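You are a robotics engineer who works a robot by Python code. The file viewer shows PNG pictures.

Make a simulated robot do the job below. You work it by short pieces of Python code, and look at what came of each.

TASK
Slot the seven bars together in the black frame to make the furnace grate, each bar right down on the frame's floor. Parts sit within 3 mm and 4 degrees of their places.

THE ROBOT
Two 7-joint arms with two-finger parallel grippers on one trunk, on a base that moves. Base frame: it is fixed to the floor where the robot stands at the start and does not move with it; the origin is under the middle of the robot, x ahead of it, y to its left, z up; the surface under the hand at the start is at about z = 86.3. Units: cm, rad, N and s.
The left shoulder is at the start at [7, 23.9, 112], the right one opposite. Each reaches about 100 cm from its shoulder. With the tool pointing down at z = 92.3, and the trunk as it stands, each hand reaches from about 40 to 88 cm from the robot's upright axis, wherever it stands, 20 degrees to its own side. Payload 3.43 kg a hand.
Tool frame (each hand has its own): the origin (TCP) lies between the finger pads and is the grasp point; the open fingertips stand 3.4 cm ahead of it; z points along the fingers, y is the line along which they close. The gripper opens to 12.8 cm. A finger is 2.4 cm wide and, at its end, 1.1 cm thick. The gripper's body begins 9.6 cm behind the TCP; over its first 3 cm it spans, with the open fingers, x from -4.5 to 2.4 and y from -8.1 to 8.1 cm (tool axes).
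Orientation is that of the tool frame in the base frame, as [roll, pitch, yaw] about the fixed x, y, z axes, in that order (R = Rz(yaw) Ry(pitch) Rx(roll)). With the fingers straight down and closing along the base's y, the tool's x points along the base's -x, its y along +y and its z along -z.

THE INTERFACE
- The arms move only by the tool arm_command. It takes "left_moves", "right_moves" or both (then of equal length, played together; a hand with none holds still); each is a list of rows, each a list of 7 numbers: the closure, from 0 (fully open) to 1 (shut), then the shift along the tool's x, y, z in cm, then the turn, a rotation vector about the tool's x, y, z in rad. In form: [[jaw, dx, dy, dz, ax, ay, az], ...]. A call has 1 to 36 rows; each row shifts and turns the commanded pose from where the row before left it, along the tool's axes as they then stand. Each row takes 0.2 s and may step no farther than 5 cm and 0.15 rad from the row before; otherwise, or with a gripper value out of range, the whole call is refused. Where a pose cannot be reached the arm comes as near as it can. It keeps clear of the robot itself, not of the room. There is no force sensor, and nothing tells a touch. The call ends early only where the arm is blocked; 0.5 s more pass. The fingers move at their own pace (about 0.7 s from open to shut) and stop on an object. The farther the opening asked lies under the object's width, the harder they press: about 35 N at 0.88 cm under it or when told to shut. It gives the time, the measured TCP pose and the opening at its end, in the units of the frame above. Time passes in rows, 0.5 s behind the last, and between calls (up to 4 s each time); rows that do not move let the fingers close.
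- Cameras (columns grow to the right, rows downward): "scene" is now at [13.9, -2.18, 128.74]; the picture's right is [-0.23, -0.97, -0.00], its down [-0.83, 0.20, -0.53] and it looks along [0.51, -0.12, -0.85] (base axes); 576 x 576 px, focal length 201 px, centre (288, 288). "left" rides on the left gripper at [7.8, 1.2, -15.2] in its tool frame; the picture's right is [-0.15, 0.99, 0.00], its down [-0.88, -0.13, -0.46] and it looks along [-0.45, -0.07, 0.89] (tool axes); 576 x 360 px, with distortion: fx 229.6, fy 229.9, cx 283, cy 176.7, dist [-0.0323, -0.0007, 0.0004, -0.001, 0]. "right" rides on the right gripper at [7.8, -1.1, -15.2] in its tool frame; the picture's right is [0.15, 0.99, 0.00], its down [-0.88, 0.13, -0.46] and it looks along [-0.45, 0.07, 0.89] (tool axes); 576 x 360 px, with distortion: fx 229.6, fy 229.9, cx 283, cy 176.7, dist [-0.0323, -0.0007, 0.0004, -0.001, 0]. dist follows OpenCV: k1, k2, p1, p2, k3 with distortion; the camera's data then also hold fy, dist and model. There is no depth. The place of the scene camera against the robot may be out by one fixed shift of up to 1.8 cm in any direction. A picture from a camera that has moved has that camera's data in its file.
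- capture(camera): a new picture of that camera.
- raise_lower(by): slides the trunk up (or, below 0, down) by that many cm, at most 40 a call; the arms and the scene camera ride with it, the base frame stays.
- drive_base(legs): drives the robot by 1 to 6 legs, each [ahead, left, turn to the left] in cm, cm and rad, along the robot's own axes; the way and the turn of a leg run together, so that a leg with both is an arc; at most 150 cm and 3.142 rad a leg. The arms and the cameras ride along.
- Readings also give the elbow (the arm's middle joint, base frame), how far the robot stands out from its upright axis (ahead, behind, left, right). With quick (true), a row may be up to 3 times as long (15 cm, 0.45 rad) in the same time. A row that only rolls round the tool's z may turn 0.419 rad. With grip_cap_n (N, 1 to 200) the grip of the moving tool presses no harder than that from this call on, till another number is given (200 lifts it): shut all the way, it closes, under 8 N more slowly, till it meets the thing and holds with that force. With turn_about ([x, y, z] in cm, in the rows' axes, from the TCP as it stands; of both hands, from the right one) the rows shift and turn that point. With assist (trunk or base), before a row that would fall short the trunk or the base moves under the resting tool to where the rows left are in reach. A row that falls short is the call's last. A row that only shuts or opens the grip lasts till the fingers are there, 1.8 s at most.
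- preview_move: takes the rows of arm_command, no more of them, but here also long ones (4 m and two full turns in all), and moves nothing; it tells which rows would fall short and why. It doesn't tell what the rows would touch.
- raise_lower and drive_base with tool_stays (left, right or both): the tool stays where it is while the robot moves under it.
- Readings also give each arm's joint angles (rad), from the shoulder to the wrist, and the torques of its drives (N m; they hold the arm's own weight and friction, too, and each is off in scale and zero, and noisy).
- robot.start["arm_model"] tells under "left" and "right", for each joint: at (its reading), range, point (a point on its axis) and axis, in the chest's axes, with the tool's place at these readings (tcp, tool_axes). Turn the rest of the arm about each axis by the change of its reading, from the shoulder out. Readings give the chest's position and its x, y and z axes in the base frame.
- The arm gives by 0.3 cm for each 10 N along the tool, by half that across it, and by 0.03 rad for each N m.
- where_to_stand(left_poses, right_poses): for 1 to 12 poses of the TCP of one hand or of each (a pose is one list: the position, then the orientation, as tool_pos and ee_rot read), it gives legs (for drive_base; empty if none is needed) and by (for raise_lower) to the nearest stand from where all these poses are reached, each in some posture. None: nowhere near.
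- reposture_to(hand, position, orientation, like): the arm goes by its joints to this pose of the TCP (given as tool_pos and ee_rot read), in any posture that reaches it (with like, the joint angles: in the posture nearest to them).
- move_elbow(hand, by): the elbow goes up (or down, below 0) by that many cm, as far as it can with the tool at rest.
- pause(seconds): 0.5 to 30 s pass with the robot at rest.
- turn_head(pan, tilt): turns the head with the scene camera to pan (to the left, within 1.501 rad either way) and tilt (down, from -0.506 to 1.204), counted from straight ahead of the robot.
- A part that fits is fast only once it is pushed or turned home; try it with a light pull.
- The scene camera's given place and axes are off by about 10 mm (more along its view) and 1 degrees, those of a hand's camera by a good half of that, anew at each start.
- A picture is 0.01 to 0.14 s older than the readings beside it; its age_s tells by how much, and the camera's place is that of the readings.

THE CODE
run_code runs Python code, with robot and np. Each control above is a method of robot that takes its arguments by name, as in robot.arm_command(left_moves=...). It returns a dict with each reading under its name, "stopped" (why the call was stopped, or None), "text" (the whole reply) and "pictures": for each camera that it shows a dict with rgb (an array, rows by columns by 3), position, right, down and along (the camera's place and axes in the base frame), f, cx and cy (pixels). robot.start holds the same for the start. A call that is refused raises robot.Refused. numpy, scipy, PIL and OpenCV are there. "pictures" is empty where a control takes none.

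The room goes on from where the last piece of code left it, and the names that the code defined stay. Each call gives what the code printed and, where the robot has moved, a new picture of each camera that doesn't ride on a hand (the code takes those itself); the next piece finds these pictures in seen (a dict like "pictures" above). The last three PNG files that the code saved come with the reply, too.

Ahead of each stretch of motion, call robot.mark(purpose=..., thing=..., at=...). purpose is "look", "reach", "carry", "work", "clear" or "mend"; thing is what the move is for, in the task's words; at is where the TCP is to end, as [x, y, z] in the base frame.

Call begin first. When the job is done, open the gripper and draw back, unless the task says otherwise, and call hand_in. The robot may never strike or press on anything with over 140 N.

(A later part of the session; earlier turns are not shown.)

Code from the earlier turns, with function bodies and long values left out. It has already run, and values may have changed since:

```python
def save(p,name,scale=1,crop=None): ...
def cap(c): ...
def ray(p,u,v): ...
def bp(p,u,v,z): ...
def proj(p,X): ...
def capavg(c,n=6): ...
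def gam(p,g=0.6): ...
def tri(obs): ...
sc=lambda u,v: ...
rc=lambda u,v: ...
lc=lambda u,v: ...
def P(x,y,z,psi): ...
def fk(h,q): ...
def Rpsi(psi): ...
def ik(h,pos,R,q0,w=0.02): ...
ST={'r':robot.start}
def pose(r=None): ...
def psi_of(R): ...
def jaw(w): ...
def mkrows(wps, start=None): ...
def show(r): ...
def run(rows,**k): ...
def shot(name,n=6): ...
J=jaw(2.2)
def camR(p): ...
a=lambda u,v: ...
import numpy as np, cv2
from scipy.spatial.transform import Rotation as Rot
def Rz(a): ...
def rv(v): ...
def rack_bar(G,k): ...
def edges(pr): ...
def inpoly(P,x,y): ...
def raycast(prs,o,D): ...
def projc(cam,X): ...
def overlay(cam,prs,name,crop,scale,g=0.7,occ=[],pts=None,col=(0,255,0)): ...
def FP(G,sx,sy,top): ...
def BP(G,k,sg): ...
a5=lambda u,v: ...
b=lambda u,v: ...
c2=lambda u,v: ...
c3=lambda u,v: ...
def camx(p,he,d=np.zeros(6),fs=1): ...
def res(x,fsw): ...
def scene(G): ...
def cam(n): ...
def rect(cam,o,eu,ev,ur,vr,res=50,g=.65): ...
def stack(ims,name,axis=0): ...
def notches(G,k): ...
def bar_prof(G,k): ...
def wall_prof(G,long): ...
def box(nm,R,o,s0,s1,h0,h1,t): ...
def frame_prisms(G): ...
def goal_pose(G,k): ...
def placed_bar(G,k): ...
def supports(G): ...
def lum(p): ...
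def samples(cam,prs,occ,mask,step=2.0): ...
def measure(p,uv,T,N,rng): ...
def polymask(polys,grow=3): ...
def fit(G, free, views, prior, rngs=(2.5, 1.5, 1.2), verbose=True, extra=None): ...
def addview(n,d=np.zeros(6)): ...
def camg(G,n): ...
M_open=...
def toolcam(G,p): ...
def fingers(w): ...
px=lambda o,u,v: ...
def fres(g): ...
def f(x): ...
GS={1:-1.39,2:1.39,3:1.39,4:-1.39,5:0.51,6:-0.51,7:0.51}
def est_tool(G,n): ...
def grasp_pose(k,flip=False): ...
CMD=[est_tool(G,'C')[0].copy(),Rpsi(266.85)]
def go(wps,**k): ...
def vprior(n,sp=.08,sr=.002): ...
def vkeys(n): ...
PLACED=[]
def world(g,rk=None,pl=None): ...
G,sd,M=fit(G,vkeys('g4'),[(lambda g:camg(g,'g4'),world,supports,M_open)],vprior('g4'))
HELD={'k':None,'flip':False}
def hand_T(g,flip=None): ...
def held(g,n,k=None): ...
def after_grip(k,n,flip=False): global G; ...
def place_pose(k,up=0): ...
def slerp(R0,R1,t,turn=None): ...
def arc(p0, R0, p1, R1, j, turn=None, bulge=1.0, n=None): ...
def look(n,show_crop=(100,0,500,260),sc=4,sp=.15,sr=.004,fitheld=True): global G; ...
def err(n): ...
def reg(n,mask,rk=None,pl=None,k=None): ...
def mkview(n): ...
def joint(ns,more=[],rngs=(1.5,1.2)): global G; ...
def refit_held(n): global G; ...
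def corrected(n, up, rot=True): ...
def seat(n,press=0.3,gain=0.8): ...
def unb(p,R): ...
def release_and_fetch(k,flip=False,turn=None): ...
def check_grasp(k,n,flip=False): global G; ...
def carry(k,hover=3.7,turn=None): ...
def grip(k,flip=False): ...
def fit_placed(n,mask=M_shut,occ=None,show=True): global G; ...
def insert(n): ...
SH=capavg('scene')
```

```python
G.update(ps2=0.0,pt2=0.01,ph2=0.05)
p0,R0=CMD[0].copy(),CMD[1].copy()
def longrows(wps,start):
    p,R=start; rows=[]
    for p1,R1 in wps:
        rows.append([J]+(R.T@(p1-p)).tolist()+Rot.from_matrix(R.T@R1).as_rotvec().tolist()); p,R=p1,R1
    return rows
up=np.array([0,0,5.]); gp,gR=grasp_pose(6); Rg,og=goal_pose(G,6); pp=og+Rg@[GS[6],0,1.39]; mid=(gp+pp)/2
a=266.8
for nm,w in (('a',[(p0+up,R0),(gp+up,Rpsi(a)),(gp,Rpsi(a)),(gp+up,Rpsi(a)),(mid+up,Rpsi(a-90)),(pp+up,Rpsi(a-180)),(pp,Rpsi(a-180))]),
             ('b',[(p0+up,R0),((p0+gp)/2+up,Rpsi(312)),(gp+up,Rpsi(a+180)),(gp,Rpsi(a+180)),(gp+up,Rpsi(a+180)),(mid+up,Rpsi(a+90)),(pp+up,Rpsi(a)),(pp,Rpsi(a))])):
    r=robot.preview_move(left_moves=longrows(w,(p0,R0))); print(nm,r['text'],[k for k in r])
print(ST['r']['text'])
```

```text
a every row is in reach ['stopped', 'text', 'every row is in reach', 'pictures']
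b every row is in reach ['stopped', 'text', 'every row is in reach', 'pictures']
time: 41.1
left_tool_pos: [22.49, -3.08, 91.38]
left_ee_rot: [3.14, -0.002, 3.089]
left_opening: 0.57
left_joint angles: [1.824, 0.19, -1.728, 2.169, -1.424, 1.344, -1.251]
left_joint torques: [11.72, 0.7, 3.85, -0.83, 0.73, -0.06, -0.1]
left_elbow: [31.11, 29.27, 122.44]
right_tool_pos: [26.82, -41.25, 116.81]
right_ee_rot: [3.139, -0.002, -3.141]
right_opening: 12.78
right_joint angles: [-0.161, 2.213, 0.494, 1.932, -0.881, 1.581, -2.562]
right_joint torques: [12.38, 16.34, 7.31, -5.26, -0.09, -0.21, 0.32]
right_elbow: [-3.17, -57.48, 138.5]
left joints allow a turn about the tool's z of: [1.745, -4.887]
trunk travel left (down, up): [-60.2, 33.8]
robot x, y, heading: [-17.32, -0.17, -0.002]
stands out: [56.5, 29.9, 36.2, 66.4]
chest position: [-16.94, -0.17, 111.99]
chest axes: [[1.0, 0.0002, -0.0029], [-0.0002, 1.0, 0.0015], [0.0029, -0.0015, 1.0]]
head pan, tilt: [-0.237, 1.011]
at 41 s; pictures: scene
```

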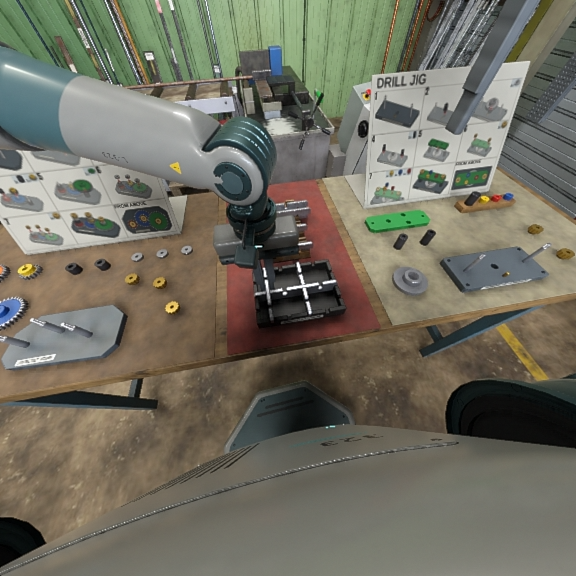

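```python
JR=jaw(1.4)
def release():
    p0,R0=CMD[0].copy(),CMD[1].copy(); kk=HELD['k']
    robot.mark(purpose='clear',thing='bar %d'%kk,at=(p0+[0,0,.5]).round(1).tolist())
    run(mkrows([(p0+[0,0,.25],R0,1,1),(p0+[0,0,.25],R0,JR,1),(p0+[0,0,.25],R0,JR,1)],start=(p0,R0))); CMD[0]=p0+[0,0,.25]
    assert ST['r']['left_opening']>1.1
    PLACED.append(kk); HELD['k']=None
    return p0,R0
def release_and_fetch(k,flip=False,turn=None):
    p0,R0=release(); gp,gR=unb(*grasp_pose(k,flip))
    robot.mark(purpose='reach',thing='bar %d'%k,at=gp.round(1).tolist())
    w=[(p0+[0,0,1.7],R0,JR,2),(p0+[0,0,4],R0,JR,2.5)]+arc(p0+[0,0,4],R0,gp+[0,0,3.8],gR,J,turn,bulge=1.5)+[(gp+[0,0,2.2],gR,J,2),(gp+[0,0,.6],gR,J,2),(gp,gR,J,1)]
    go(w); return check_grasp(k,'g%d'%k,flip)
p0,R0=release(); gp,gR=unb(*grasp_pose(6,True))
turn=np.radians((psi_of(gR)-psi_of(R0))%360); print(np.degrees(turn))
robot.mark(purpose='reach',thing='bar 6',at=gp.round(1).tolist())
n=33; t=np.arange(1,n+1)/n; tp=0.5*t+0.25*(1-np.cos(np.pi*t)); pa=p0+[0,0,4]; pb=gp+[0,0,3.8]
w=[(p0+[0,0,1.7],R0,JR,2),(pa,R0,JR,2.5)]+[(pa+(pb-pa)*a_+[0,0,1.5*np.sin(np.pi*b_)],slerp(R0,gR,b_,turn),J,4.9) for a_,b_ in zip(tp,t)]
go(w); d=check_grasp(6,'a6',True)
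```

```text
t 41.9 pos [22.62 -3.08 91.2 ] psi 176.30 toolz [-2.e-03  7.e-04 -1.e+00] open 1.37 q [ 1.82  0.19 -1.73  2.17 -1.43  1.34 -1.26] stopped None
270.13502416524113
t 49.5 pos [ 49.69 -11.32  95.1 ] psi 86.86 toolz [-0.0035  0.0012 -1.    ] open 2.16 q [ 1.99 -0.16 -2.18  1.06 -0.84  1.25  2.48] stopped None
35 rows; read-cmd [-0.04 -0.02  0.1 ] [0.0017 0.0065 0.0049] torq [17.91, 5.53, 2.84, -5.17, 0.36, 0.05, 0.1]
rng 4 [(1130, 0.2)]
rng 2.5 [(1130, 0.2)]
rng 1.3 [(1114, 0.19)]
tool - grasp pose [0.02  0.095 3.779] [ 0.0019  0.0016 -0.0013]
at 50 s; pictures: scene, l.png
```

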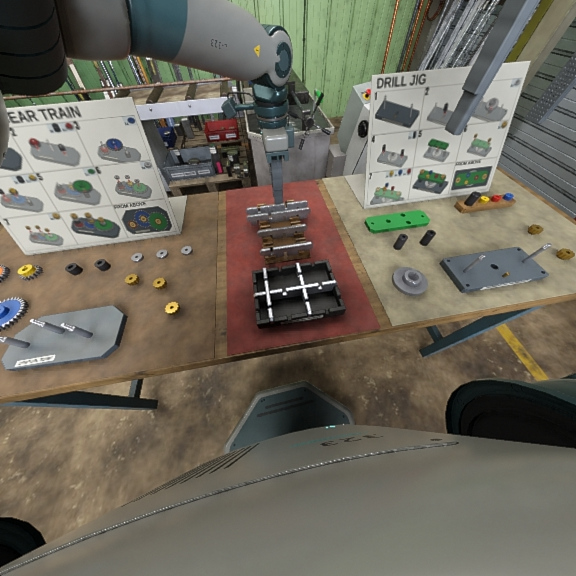

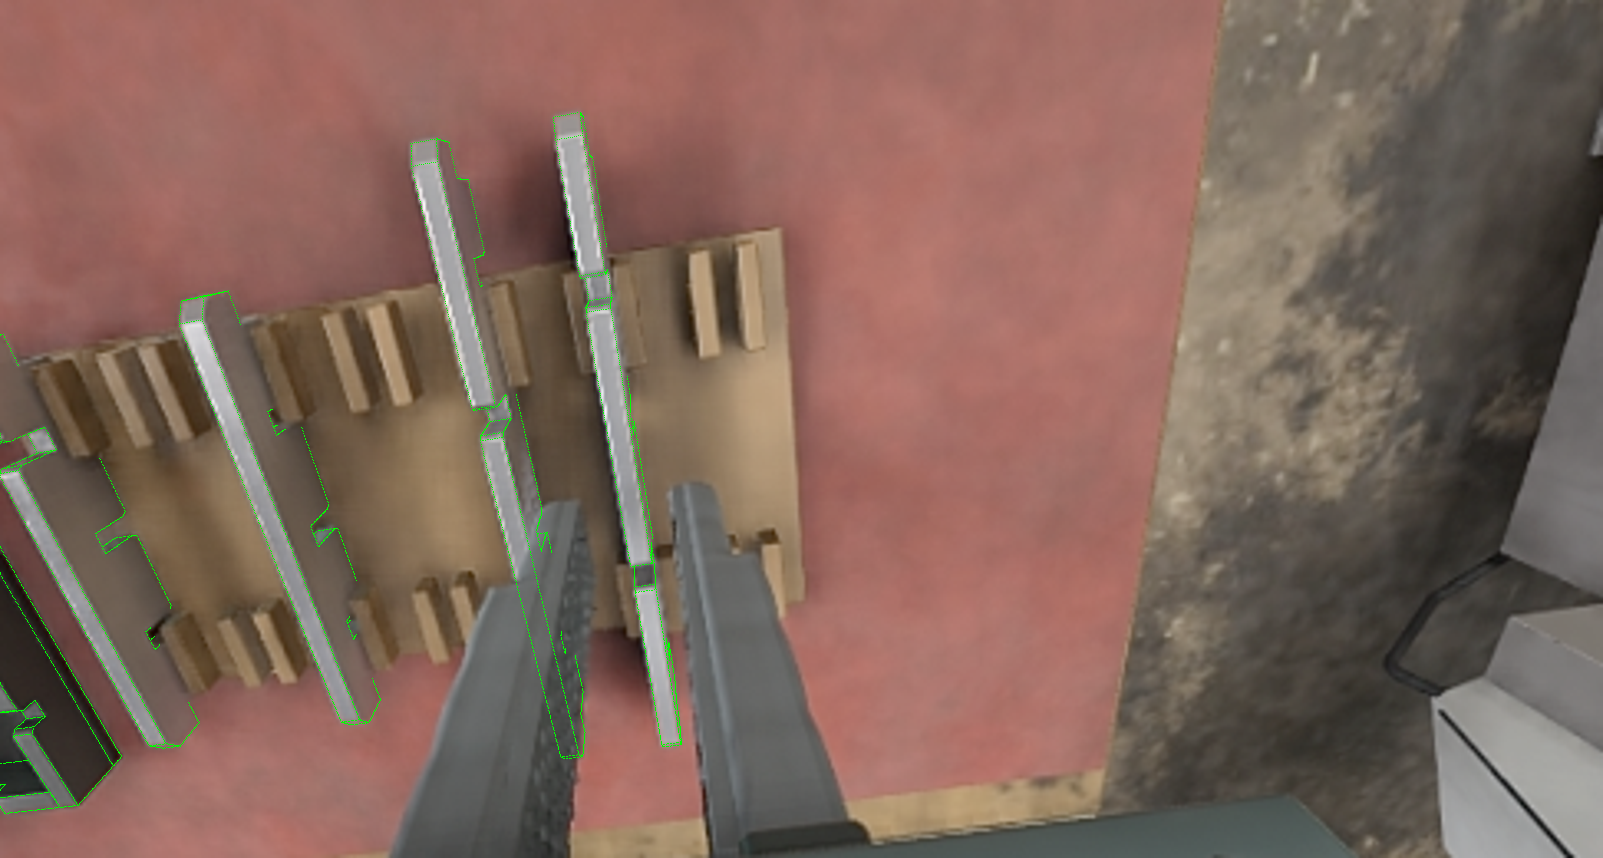

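```python
g2=gp-[d[0],d[1]*.7,0]
go([(g2+[0,0,2.2],gR,J,2),(g2+[0,0,.6],gR,J,2),(g2,gR,J,1)]); d=check_grasp(6,'g6',True); assert np.abs(d).max()<0.2
grip(6,True)
pp,pR=unb(*place_pose(6)); turn=-np.radians((psi_of(CMD[1])-psi_of(pR))%360); print(pp,psi_of(pR),np.degrees(turn))
carry(6,turn=turn); look('h6',(140,0,500,260),4.4); fit_placed('h6'); err('h6')
```

```text
t 50.8 pos [ 49.65 -11.24  91.32] psi 86.75 toolz [-0.0015  0.0011 -1.    ] open 2.16 q [ 1.94 -0.16 -2.21  1.08 -0.87  1.2   2.5 ] stopped None
3 rows; read-cmd [-0.06  0.13  0.12] [0.0016 0.0045 0.0029] torq [17.99, 6.15, 3.07, -4.92, 0.27, 0.05, 0.06]
rng 4 [(1183, 0.21)]
rng 2.5 [(1183, 0.18)]
rng 1.3 [(1146, 0.17)]
tool - grasp pose [-0.048  0.088  0.02 ] [ 0.0032  0.0004 -0.0033]
t 51.3 pos [ 49.88 -11.3   91.34] psi 86.75 toolz [-0.0035  0.0012 -1.    ] open 0.58 q [ 1.94 -0.16 -2.21  1.08 -0.87  1.2   2.5 ] stopped None
rng 2.5 [(994, 0.15)]
rng 1.3 [(981, 0.16)]
rack pose in tool [ 4.02e-01 -1.00e-03  1.37e+00] [-0.0021 -0.0034 -0.0019]
rng 2 [(100, 0.18)]
rng 1.3 [(97, 0.18)]
held {'h_x': (0.433, 0.0166), 'h_y': (-0.0236, 0.0152), 'h_z': (1.3683, 0.0198), 'h_rx': (0.0001, 0.0028), 'h_ry': (-0.0034, 0.002), 'h_rz': (0.0011, 0.0023)}
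[23.94935176 -8.88450904 91.10875075] -93.42064246445321 -180.00174059423028
t 57.7 pos [23.98 -8.74 94.99] psi -93.22 toolz [ 1.6e-03  9.0e-04 -1.0e+00] open 0.58 q [ 1.93  0.07 -1.74  2.   -1.3   1.3   0.24] stopped None
29 rows; read-cmd [0.03 0.14 0.18] [0.0048 0.0011 0.0035] torq [14.05, 3.7, 6.73, -2.59, 0.25, 0.02, 0.07]
rng 4 [(1565, 0.21)]
rng 2.5 [(1606, 0.21)]
rng 1.5 [(1586, 0.2)]
rng 1.2 [(1553, 0.19)]
cam d [0.0475, 0.0693, -0.0198, 0.0003, 0.0001, -0.0007] sd [0.0117, 0.0193, 0.0079, 0.0009, 0.0005, 0.0004]
rng 2 [(137, 0.19)]
rng 1.3 [(127, 0.16)]
held {'h_x': 0.4156, 'h_y': 0.0015, 'h_z': 1.366, 'h_rx': 0.0007, 'h_ry': -0.003, 'h_rz': 0.0021}
bar-goal (along, across, up) [-0.073  0.021  3.785] rot (roll,pitch,yaw) [ 0.0027  0.001  -0.001 ] | vision-cmd [0.016 0.071 0.263] [0.0017 0.0008 0.0041]
{4: [-0.034, -0.014, 0.046], 7: [0.009, -0.028, 0.056], 2: [-0.011, 0.043, 0.053]}
bar-goal (along, across, up) [-0.084  0.021  3.791] rot (roll,pitch,yaw) [ 0.0024  0.0007 -0.0013] | vision-cmd [0.017 0.082 0.269] [0.0015 0.0011 0.0037]
at 58 s; pictures: scene, l0.png, l.png
```

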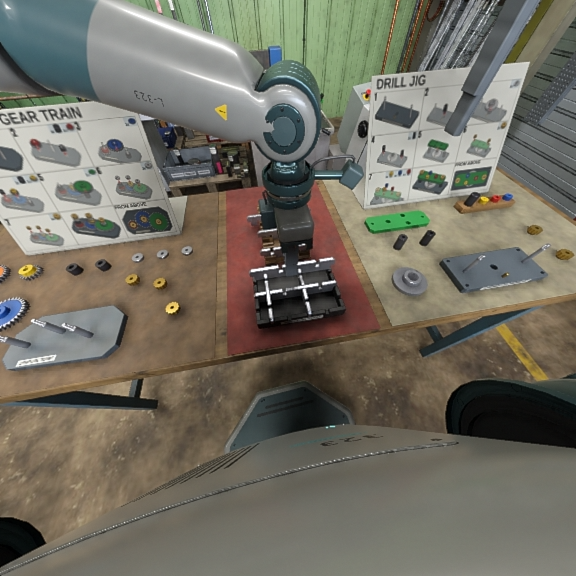

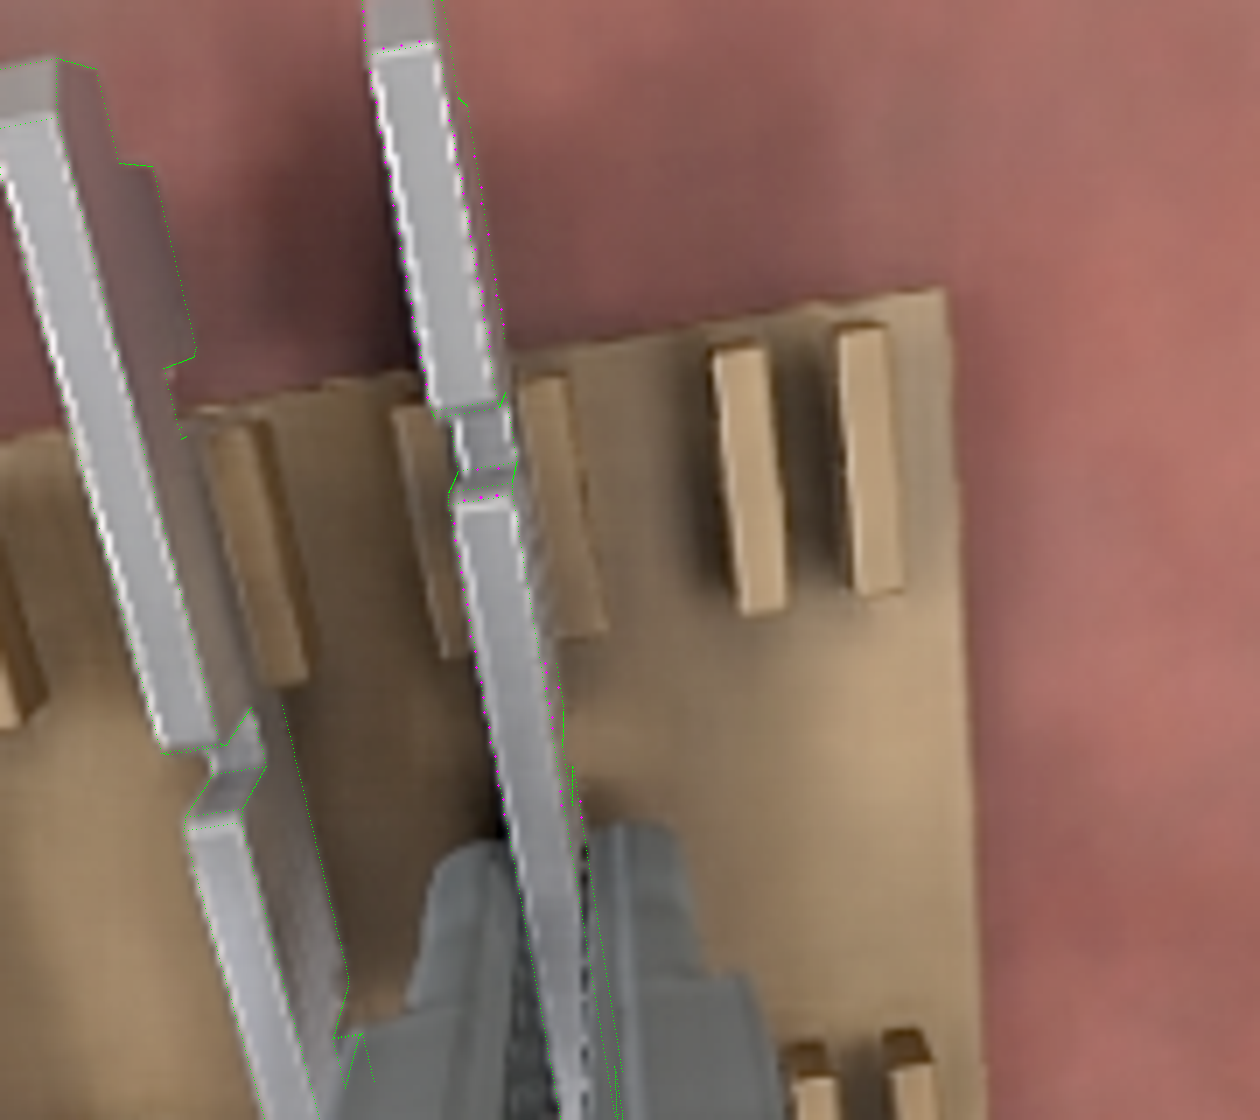

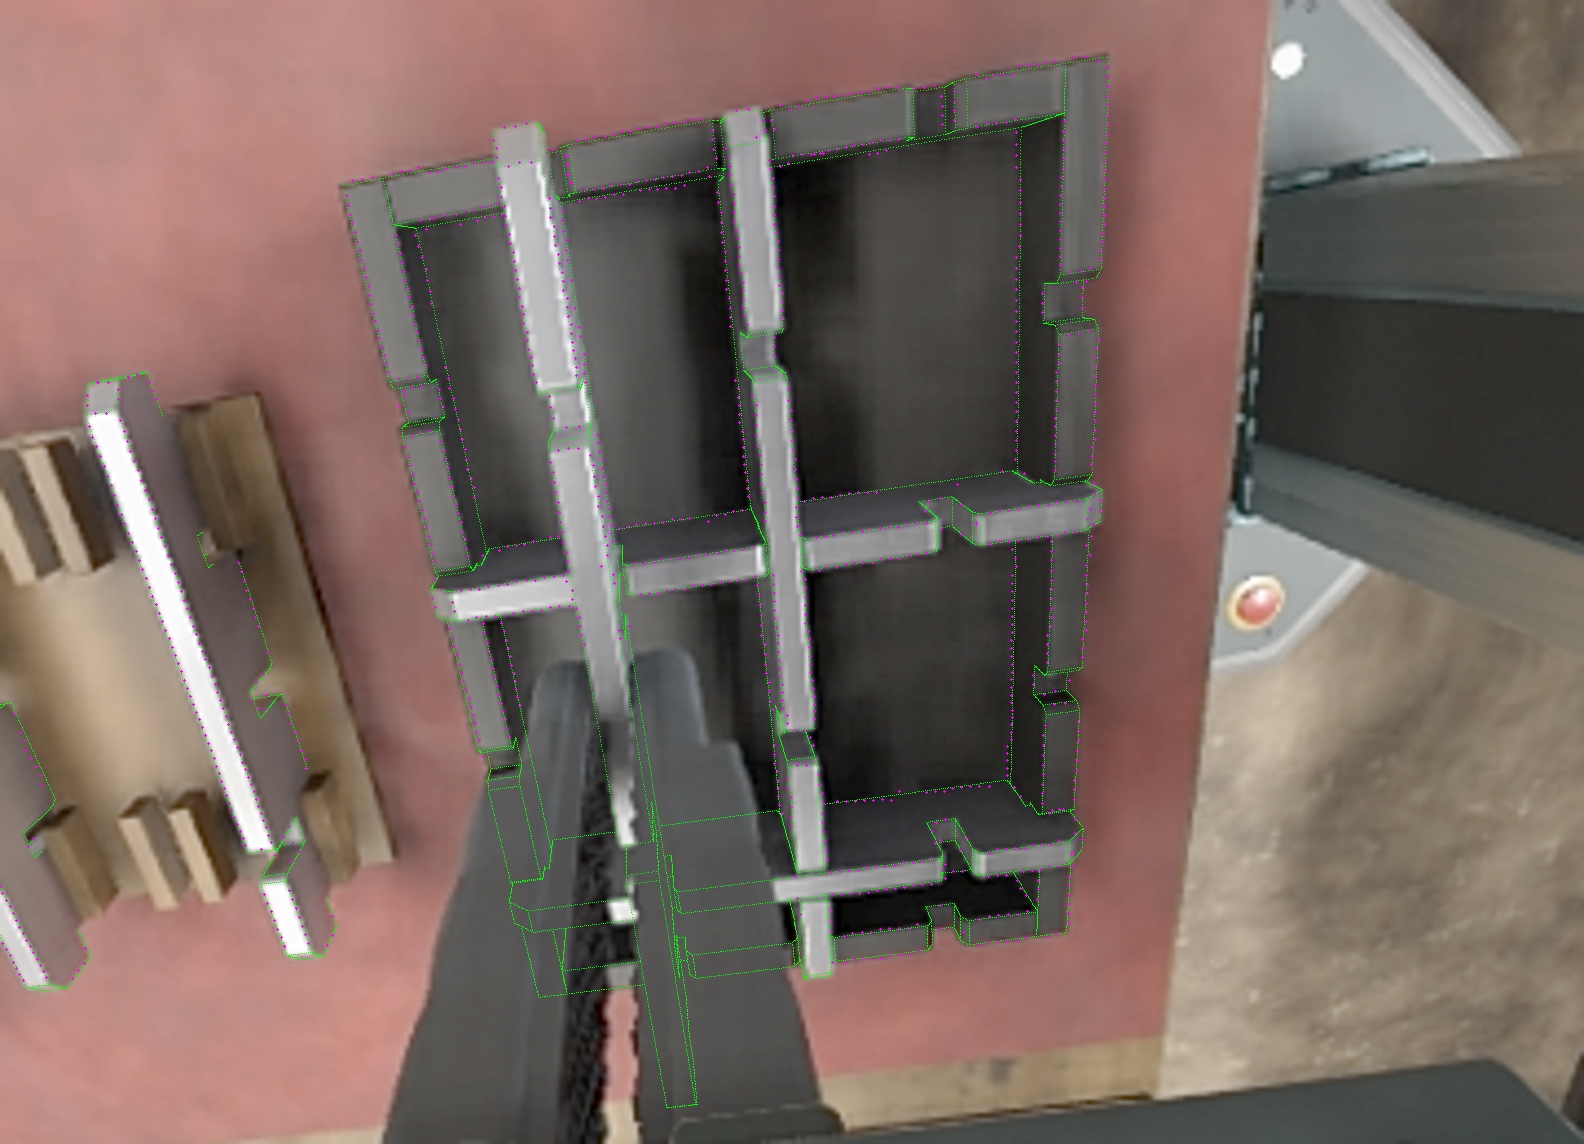

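```python
print(insert('h6'))
SH=capavg('scene'); save(gam(SH,.6),'s.png',10,(235,240,355,335))
```

```text
bar-goal (along, across, up) [-0.084  0.021  3.791] rot (roll,pitch,yaw) [ 0.0024  0.0007 -0.0013] | vision-cmd [0.017 0.082 0.269] [0.0015 0.0011 0.0037]
t 59.3 pos [23.99 -8.96 92.24] psi -93.22 toolz [ 1.6e-03  9.0e-04 -1.0e+00] open 0.58 q [ 1.89  0.05 -1.77  2.01 -1.36  1.27  0.27] stopped None
5 rows; read-cmd [0.06 0.01 0.22] [0.0048 0.0011 0.0035] torq [14.31, 4.01, 6.79, -2.06, 0.43, 0.03, 0.05]
rng 4 [(1774, 0.23)]
rng 2.5 [(1749, 0.21)]
rng 1.5 [(1725, 0.2)]
rng 1.2 [(1697, 0.2)]
cam d [0.0232, 0.0841, -0.153, 0.0018, -0.0007, 0.001] sd [0.0086, 0.0151, 0.0057, 0.0007, 0.0004, 0.0003]
rng 2 [(126, 0.18)]
rng 1.3 [(123, 0.17)]
held {'h_x': 0.4138, 'h_y': 0.0031, 'h_z': 1.3652, 'h_rx': 0.0001, 'h_ry': -0.003, 'h_rz': 0.0022}
bar-goal (along, across, up) [ 0.038 -0.006  0.996] rot (roll,pitch,yaw) [ 0.0025  0.0003 -0.001 ] | vision-cmd [0.008 0.043 0.265] [0.0011 0.0005 0.0041]
t 60.3 pos [24.03 -9.   91.32] psi -93.22 toolz [ 2.6e-03  9.0e-04 -1.0e+00] open 0.58 q [ 1.88  0.05 -1.78  2.01 -1.38  1.26  0.27] stopped None
3 rows; read-cmd [ 0.1  -0.06  0.6 ] [0.0048 0.0001 0.0035] torq [11.92, 3.21, 3.95, -1.23, 0.06, -0.18, -0.02]
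rng 4 [(1867, 0.24)]
rng 2.5 [(1836, 0.22)]
rng 1.5 [(1814, 0.21)]
rng 1.2 [(1794, 0.2)]
cam d [0.1779, 0.0878, -0.0999, 0.0031, -0.0006, 0.0001] sd [0.0078, 0.0135, 0.0051, 0.0007, 0.0004, 0.0003]
rng 2 [(131, 0.18)]
rng 1.3 [(129, 0.17)]
held {'h_x': 0.4117, 'h_y': 0.0046, 'h_z': 1.3641, 'h_rx': 0.0002, 'h_ry': -0.0027, 'h_rz': 0.0021}
bar-goal (along, across, up) [0.057 0.004 0.074] rot (roll,pitch,yaw) [ 0.0034  0.0002 -0.001 ] | vision-cmd [ 0.009 -0.005  0.638] [ 0.0012 -0.0004  0.004 ]
True
at 60 s; pictures: scene, l.png, s.png
```

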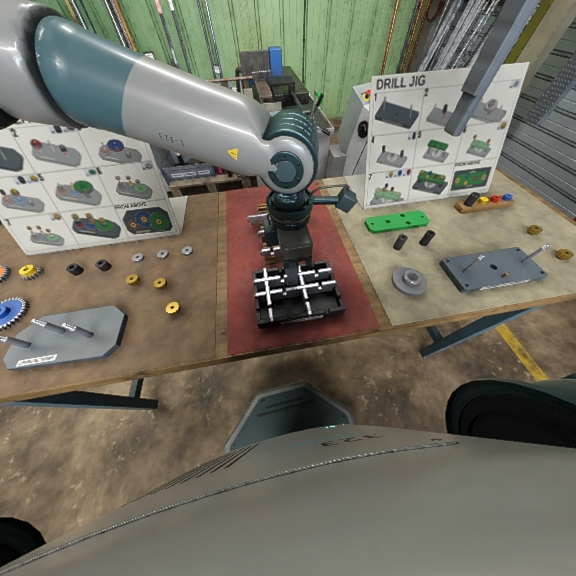

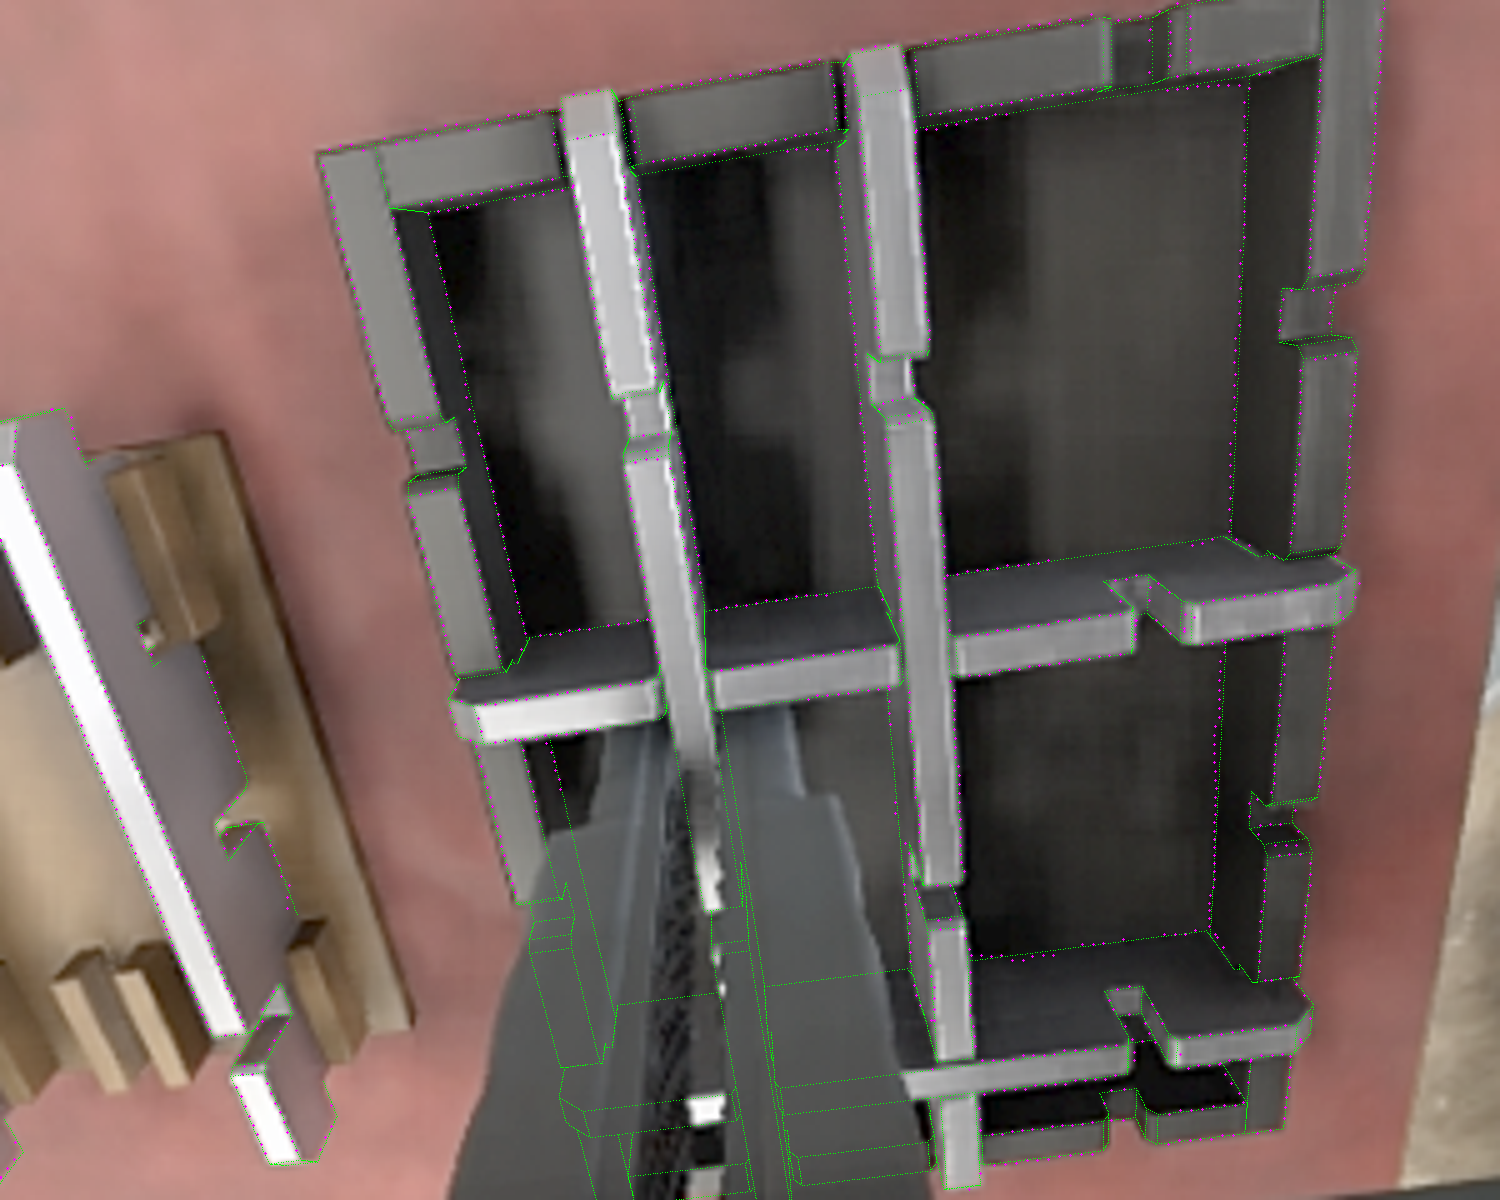

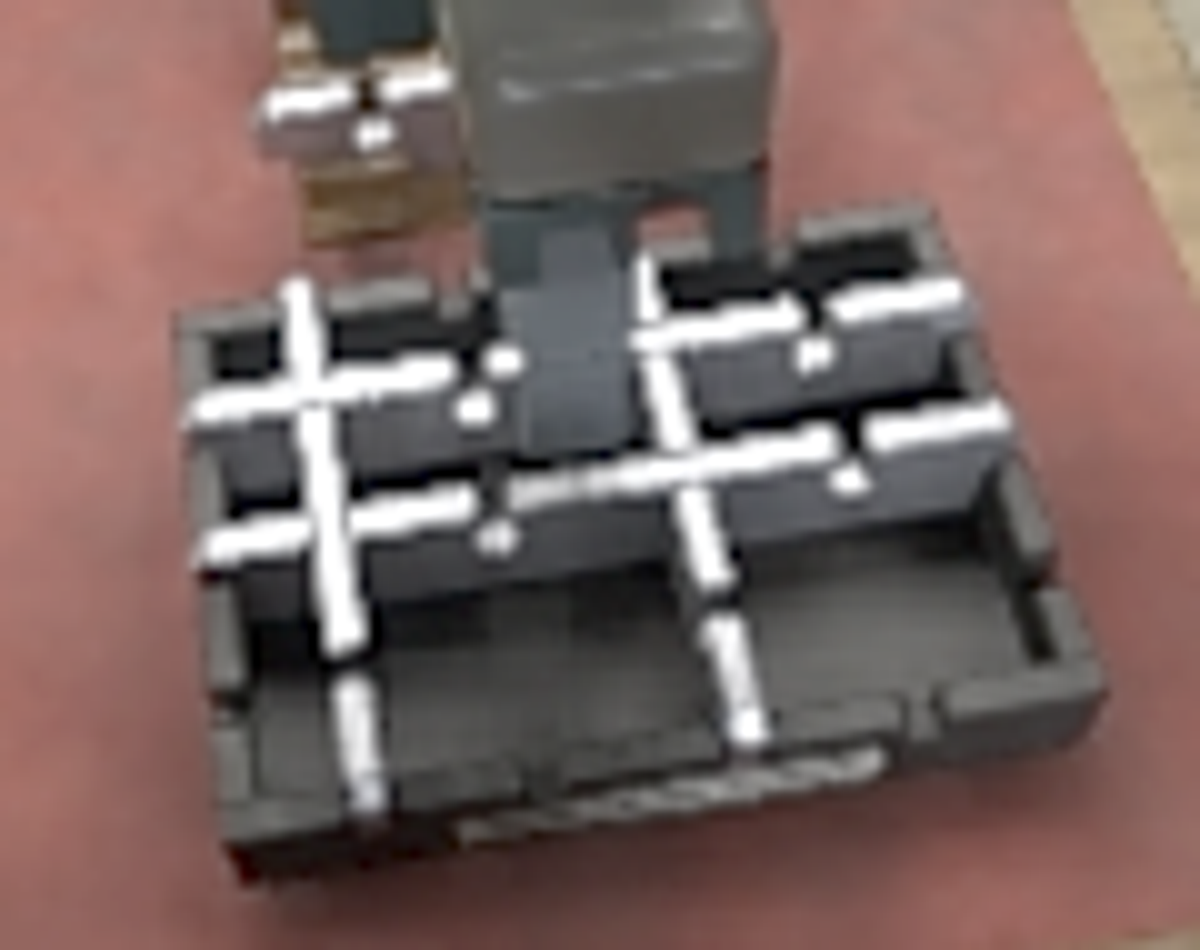

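```python
G.update(ps6=0.05,pt6=0.0,ph6=0.05)
d=release_and_fetch(1); fit_placed('g1',M_open)
```

```text
t 61.1 pos [24.05 -9.01 91.23] psi -93.22 toolz [-5.e-04  1.e-03 -1.e+00] open 1.41 q [ 1.88  0.05 -1.79  2.01 -1.37  1.26  0.27] stopped None
t 63.6 pos [ 32.87 -11.16  91.4 ] psi -93.05 toolz [-0.0024  0.0041 -1.    ] open 2.19 q [ 1.83  0.03 -1.78  1.72 -1.34  1.33  0.01] stopped None
10 rows; read-cmd [0.17 0.05 0.2 ] [0.0046 0.0054 0.0065] torq [15.32, 2.39, 6.31, -1.76, 0.24, 0.0, 0.08]
rng 4 [(2043, 0.21)]
rng 2.5 [(2041, 0.2)]
rng 1.3 [(2001, 0.2)]
tool - grasp pose [0.072 0.045 0.07 ] [0.0012 0.0007 0.0012]
{4: [-0.018, 0.002, 0.046], 7: [-0.01, -0.038, 0.058], 2: [0.001, 0.017, 0.052], 6: [0.055, 0.014, 0.061]}
at 64 s; pictures: scene, l.png
```

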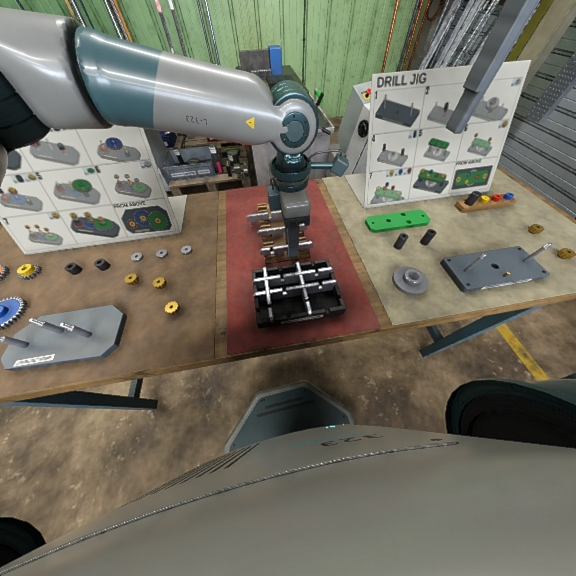

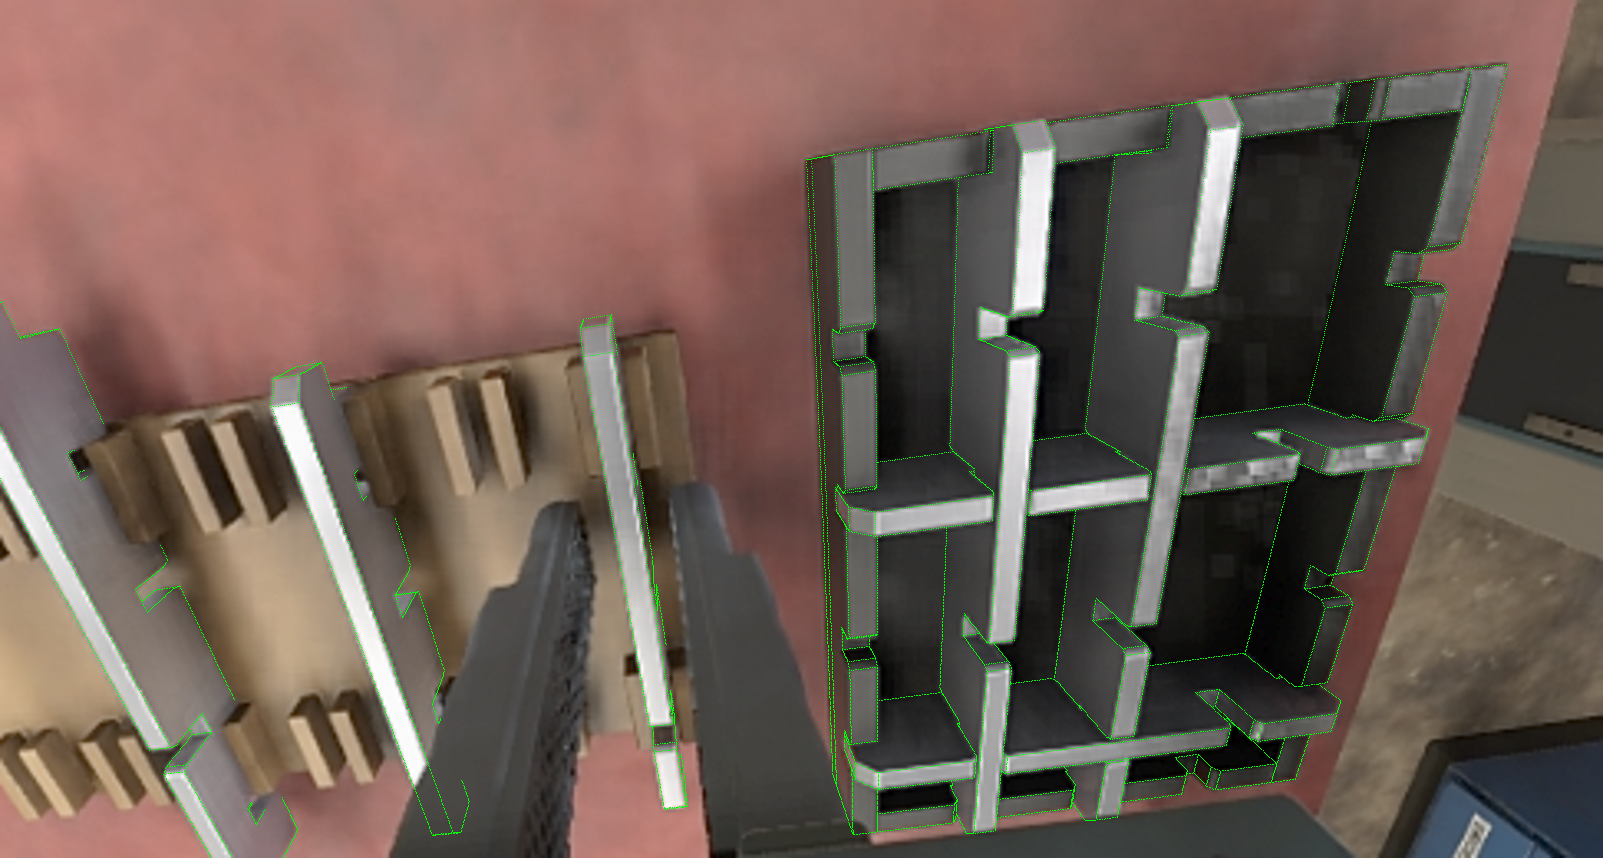

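```python
grip(1); print(psi_of(place_pose(1)[1]),place_pose(1)[0]); carry(1); look('h1',(80,0,440,260),4.4); fit_placed('h1'); err('h1')
```

```text
t 64.5 pos [ 32.84 -11.18  91.31] psi -93.28 toolz [-0.0015  0.0011 -1.    ] open 0.58 q [ 1.83  0.03 -1.79  1.72 -1.34  1.33  0.01] stopped None
rng 2.5 [(2179, 0.21)]
rng 1.3 [(1958, 0.2)]
rack pose in tool [-1.341  0.064  1.394] [0.0018 0.0016 0.0012]
rng 2 [(25, 0.18)]
rng 1.3 [(37, 0.17)]
held {'h_x': (-1.3355, 0.0224), 'h_y': (0.0241, 0.026), 'h_z': (1.394, 0.02), 'h_rx': (0.0, 0.003), 'h_ry': (0.0016, 0.002), 'h_rz': (0.0006, 0.0048)}
-3.220637777607432 [ 21.77448173 -14.55967347  91.31376043]
t 68.7 pos [ 21.92 -14.78  94.96] psi -3.32 toolz [-8.0e-04  2.6e-03 -1.0e+00] open 0.58 q [ 2.12 -0.12 -1.88  1.9  -1.12  1.08  1.76] stopped None
18 rows; read-cmd [ 0.12 -0.2   0.13] [0.0031 0.0023 0.0022] torq [12.57, 8.68, 5.22, -3.94, 0.25, 0.09, -0.04]
rng 4 [(974, 0.22)]
rng 2.5 [(985, 0.21)]
rng 1.5 [(981, 0.2)]
rng 1.2 [(966, 0.21)]
cam d [-0.1417, -0.0248, -0.0825, -0.0024, -0.0, -0.0021] sd [0.0359, 0.0333, 0.02, 0.0015, 0.0015, 0.0007]
rng 2 [(52, 0.15)]
rng 1.3 [(51, 0.16)]
held {'h_x': -1.3437, 'h_y': 0.0027, 'h_z': 1.3935, 'h_rx': 0.0001, 'h_ry': 0.0017, 'h_rz': -0.0011}
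bar-goal (along, across, up) [-0.156 -0.008  3.696] rot (roll,pitch,yaw) [-0.0042 -0.0003 -0.0001] | vision-cmd [ 0.133 -0.011  0.175] [0.0046 0.0031 0.0023]
{4: [-0.052, -0.008, 0.045], 7: [0.001, -0.042, 0.061], 2: [0.03, 0.011, 0.052], 6: [0.036, 0.026, 0.067]}
bar-goal (along, across, up) [-0.161 -0.019  3.692] rot (roll,pitch,yaw) [-0.0034 -0.0008  0.0001] | vision-cmd [0.14  0.001 0.17 ] [0.0039 0.0037 0.0025]
at 69 s; pictures: scene, l0.png, l.png
```

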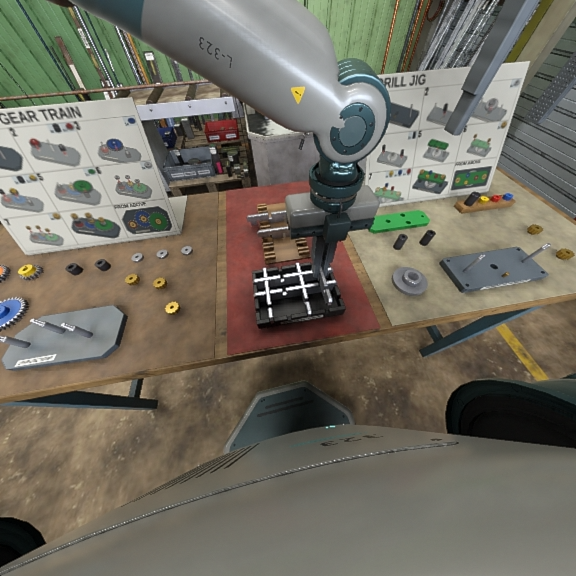

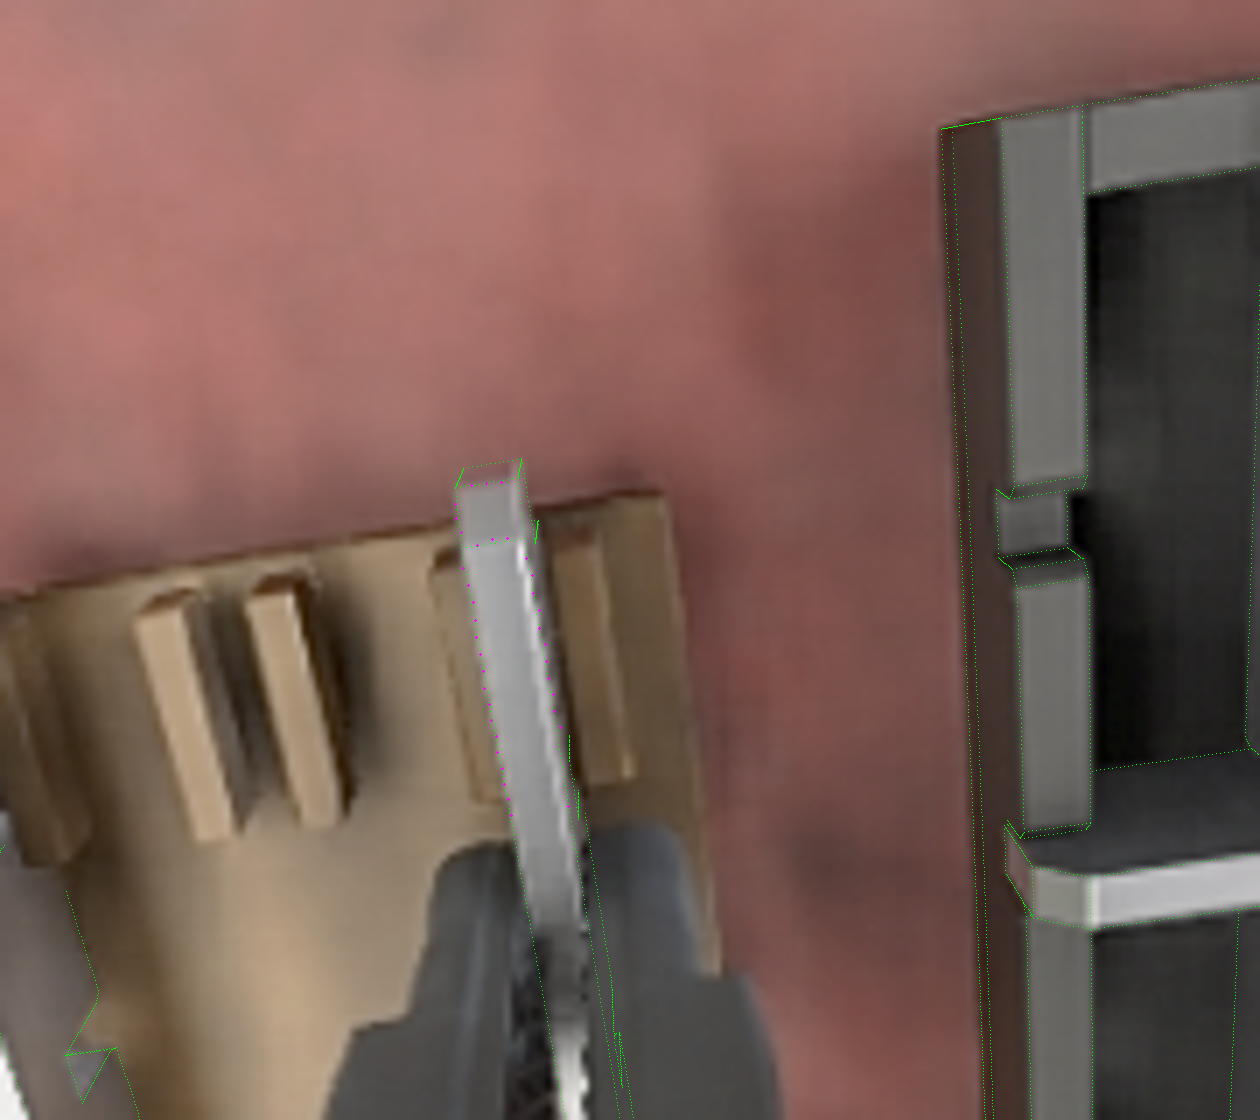

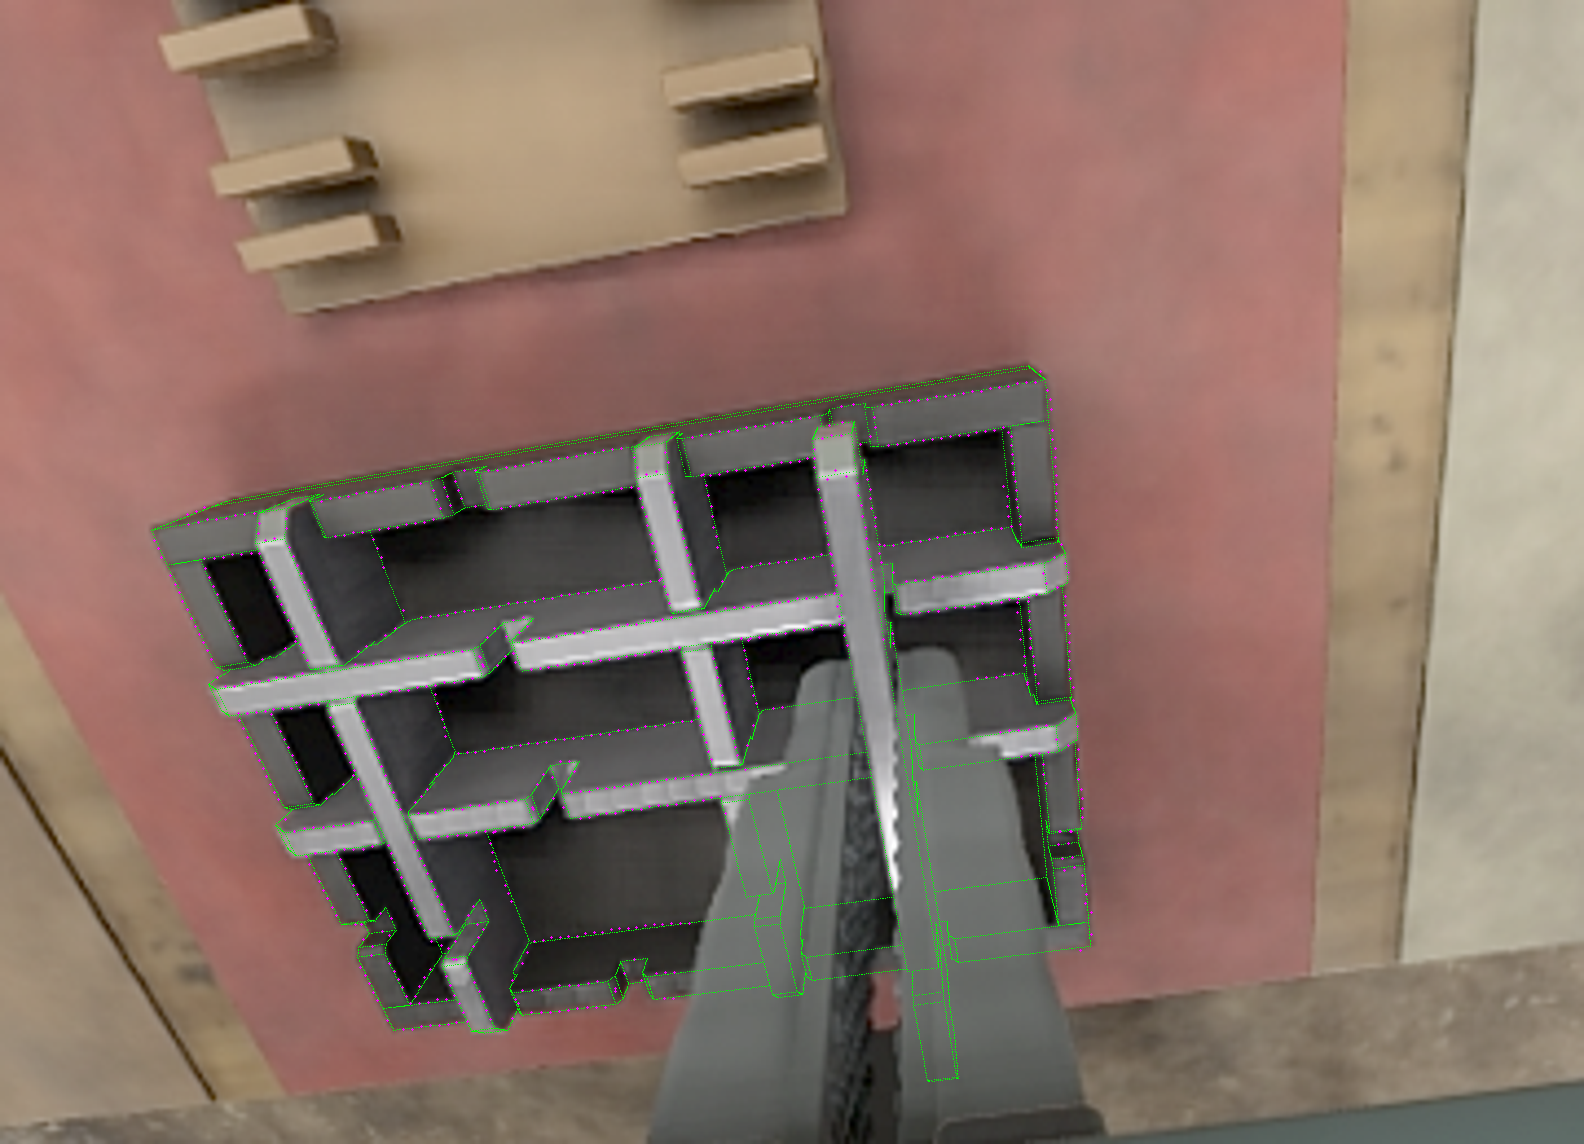

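```python
print(insert('h1'))
SH=capavg('scene'); save(gam(SH,.6),'s.png',10,(235,240,355,335))
```

```text
bar-goal (along, across, up) [-0.161 -0.019  3.692] rot (roll,pitch,yaw) [-0.0034 -0.0008  0.0001] | vision-cmd [0.14  0.001 0.17 ] [0.0039 0.0037 0.0025]
t 70.1 pos [ 21.76 -14.59  92.38] psi -3.32 toolz [-8.0e-04  2.6e-03 -1.0e+00] open 0.58 q [ 2.09 -0.14 -1.92  1.91 -1.16  1.04  1.79] stopped None
5 rows; read-cmd [ 0.12 -0.01  0.24] [0.0031 0.0023 0.0022] torq [12.66, 8.24, 5.1, -3.39, 0.24, 0.03, 0.08]
rng 4 [(1124, 0.22)]
rng 2.5 [(1105, 0.21)]
rng 1.5 [(1091, 0.2)]
rng 1.2 [(1090, 0.21)]
cam d [-0.1698, -0.1455, -0.0338, -0.0006, 0.0012, -0.0007] sd [0.0265, 0.0239, 0.0157, 0.0012, 0.0013, 0.0006]
rng 2 [(43, 0.19)]
rng 1.3 [(38, 0.19)]
held {'h_x': -1.3263, 'h_y': 0.0112, 'h_z': 1.3941, 'h_rx': -0.0001, 'h_ry': 0.0016, 'h_rz': -0.0013}
bar-goal (along, across, up) [-0.05   0.02   1.056] rot (roll,pitch,yaw) [-0.0024 -0.0005  0.0001] | vision-cmd [ 0.172 -0.017  0.227] [0.0031 0.0033 0.0023]
t 71.2 pos [ 21.68 -14.62  91.41] psi -3.09 toolz [-7.0e-04  5.6e-03 -1.0e+00] open 0.58 q [ 2.08 -0.15 -1.94  1.92 -1.18  1.02  1.8 ] stopped None
4 rows; read-cmd [ 0.07 -0.05  0.62] [0.0061 0.0021 0.0062] torq [10.59, 4.69, 2.87, -2.1, 0.57, -0.07, -0.07]
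rng 4 [(1192, 0.23)]
rng 2.5 [(1172, 0.23)]
rng 1.5 [(1153, 0.23)]
rng 1.2 [(1149, 0.23)]
cam d [-0.125, -0.039, -0.0957, -0.0006, 0.0016, -0.0001] sd [0.0236, 0.021, 0.015, 0.0011, 0.0012, 0.0006]
rng 2 [(42, 0.14)]
rng 1.3 [(39, 0.14)]
held {'h_x': -1.3259, 'h_y': 0.0064, 'h_z': 1.3938, 'h_rx': -0.0001, 'h_ry': 0.0014, 'h_rz': -0.0013}
bar-goal (along, across, up) [-0.035 -0.005  0.058] rot (roll,pitch,yaw) [-0.0023 -0.0004  0.0017] | vision-cmd [ 0.193 -0.011  0.584] [0.0029 0.0032 0.0039]
True
at 71 s; pictures: scene, l.png, s.png
```

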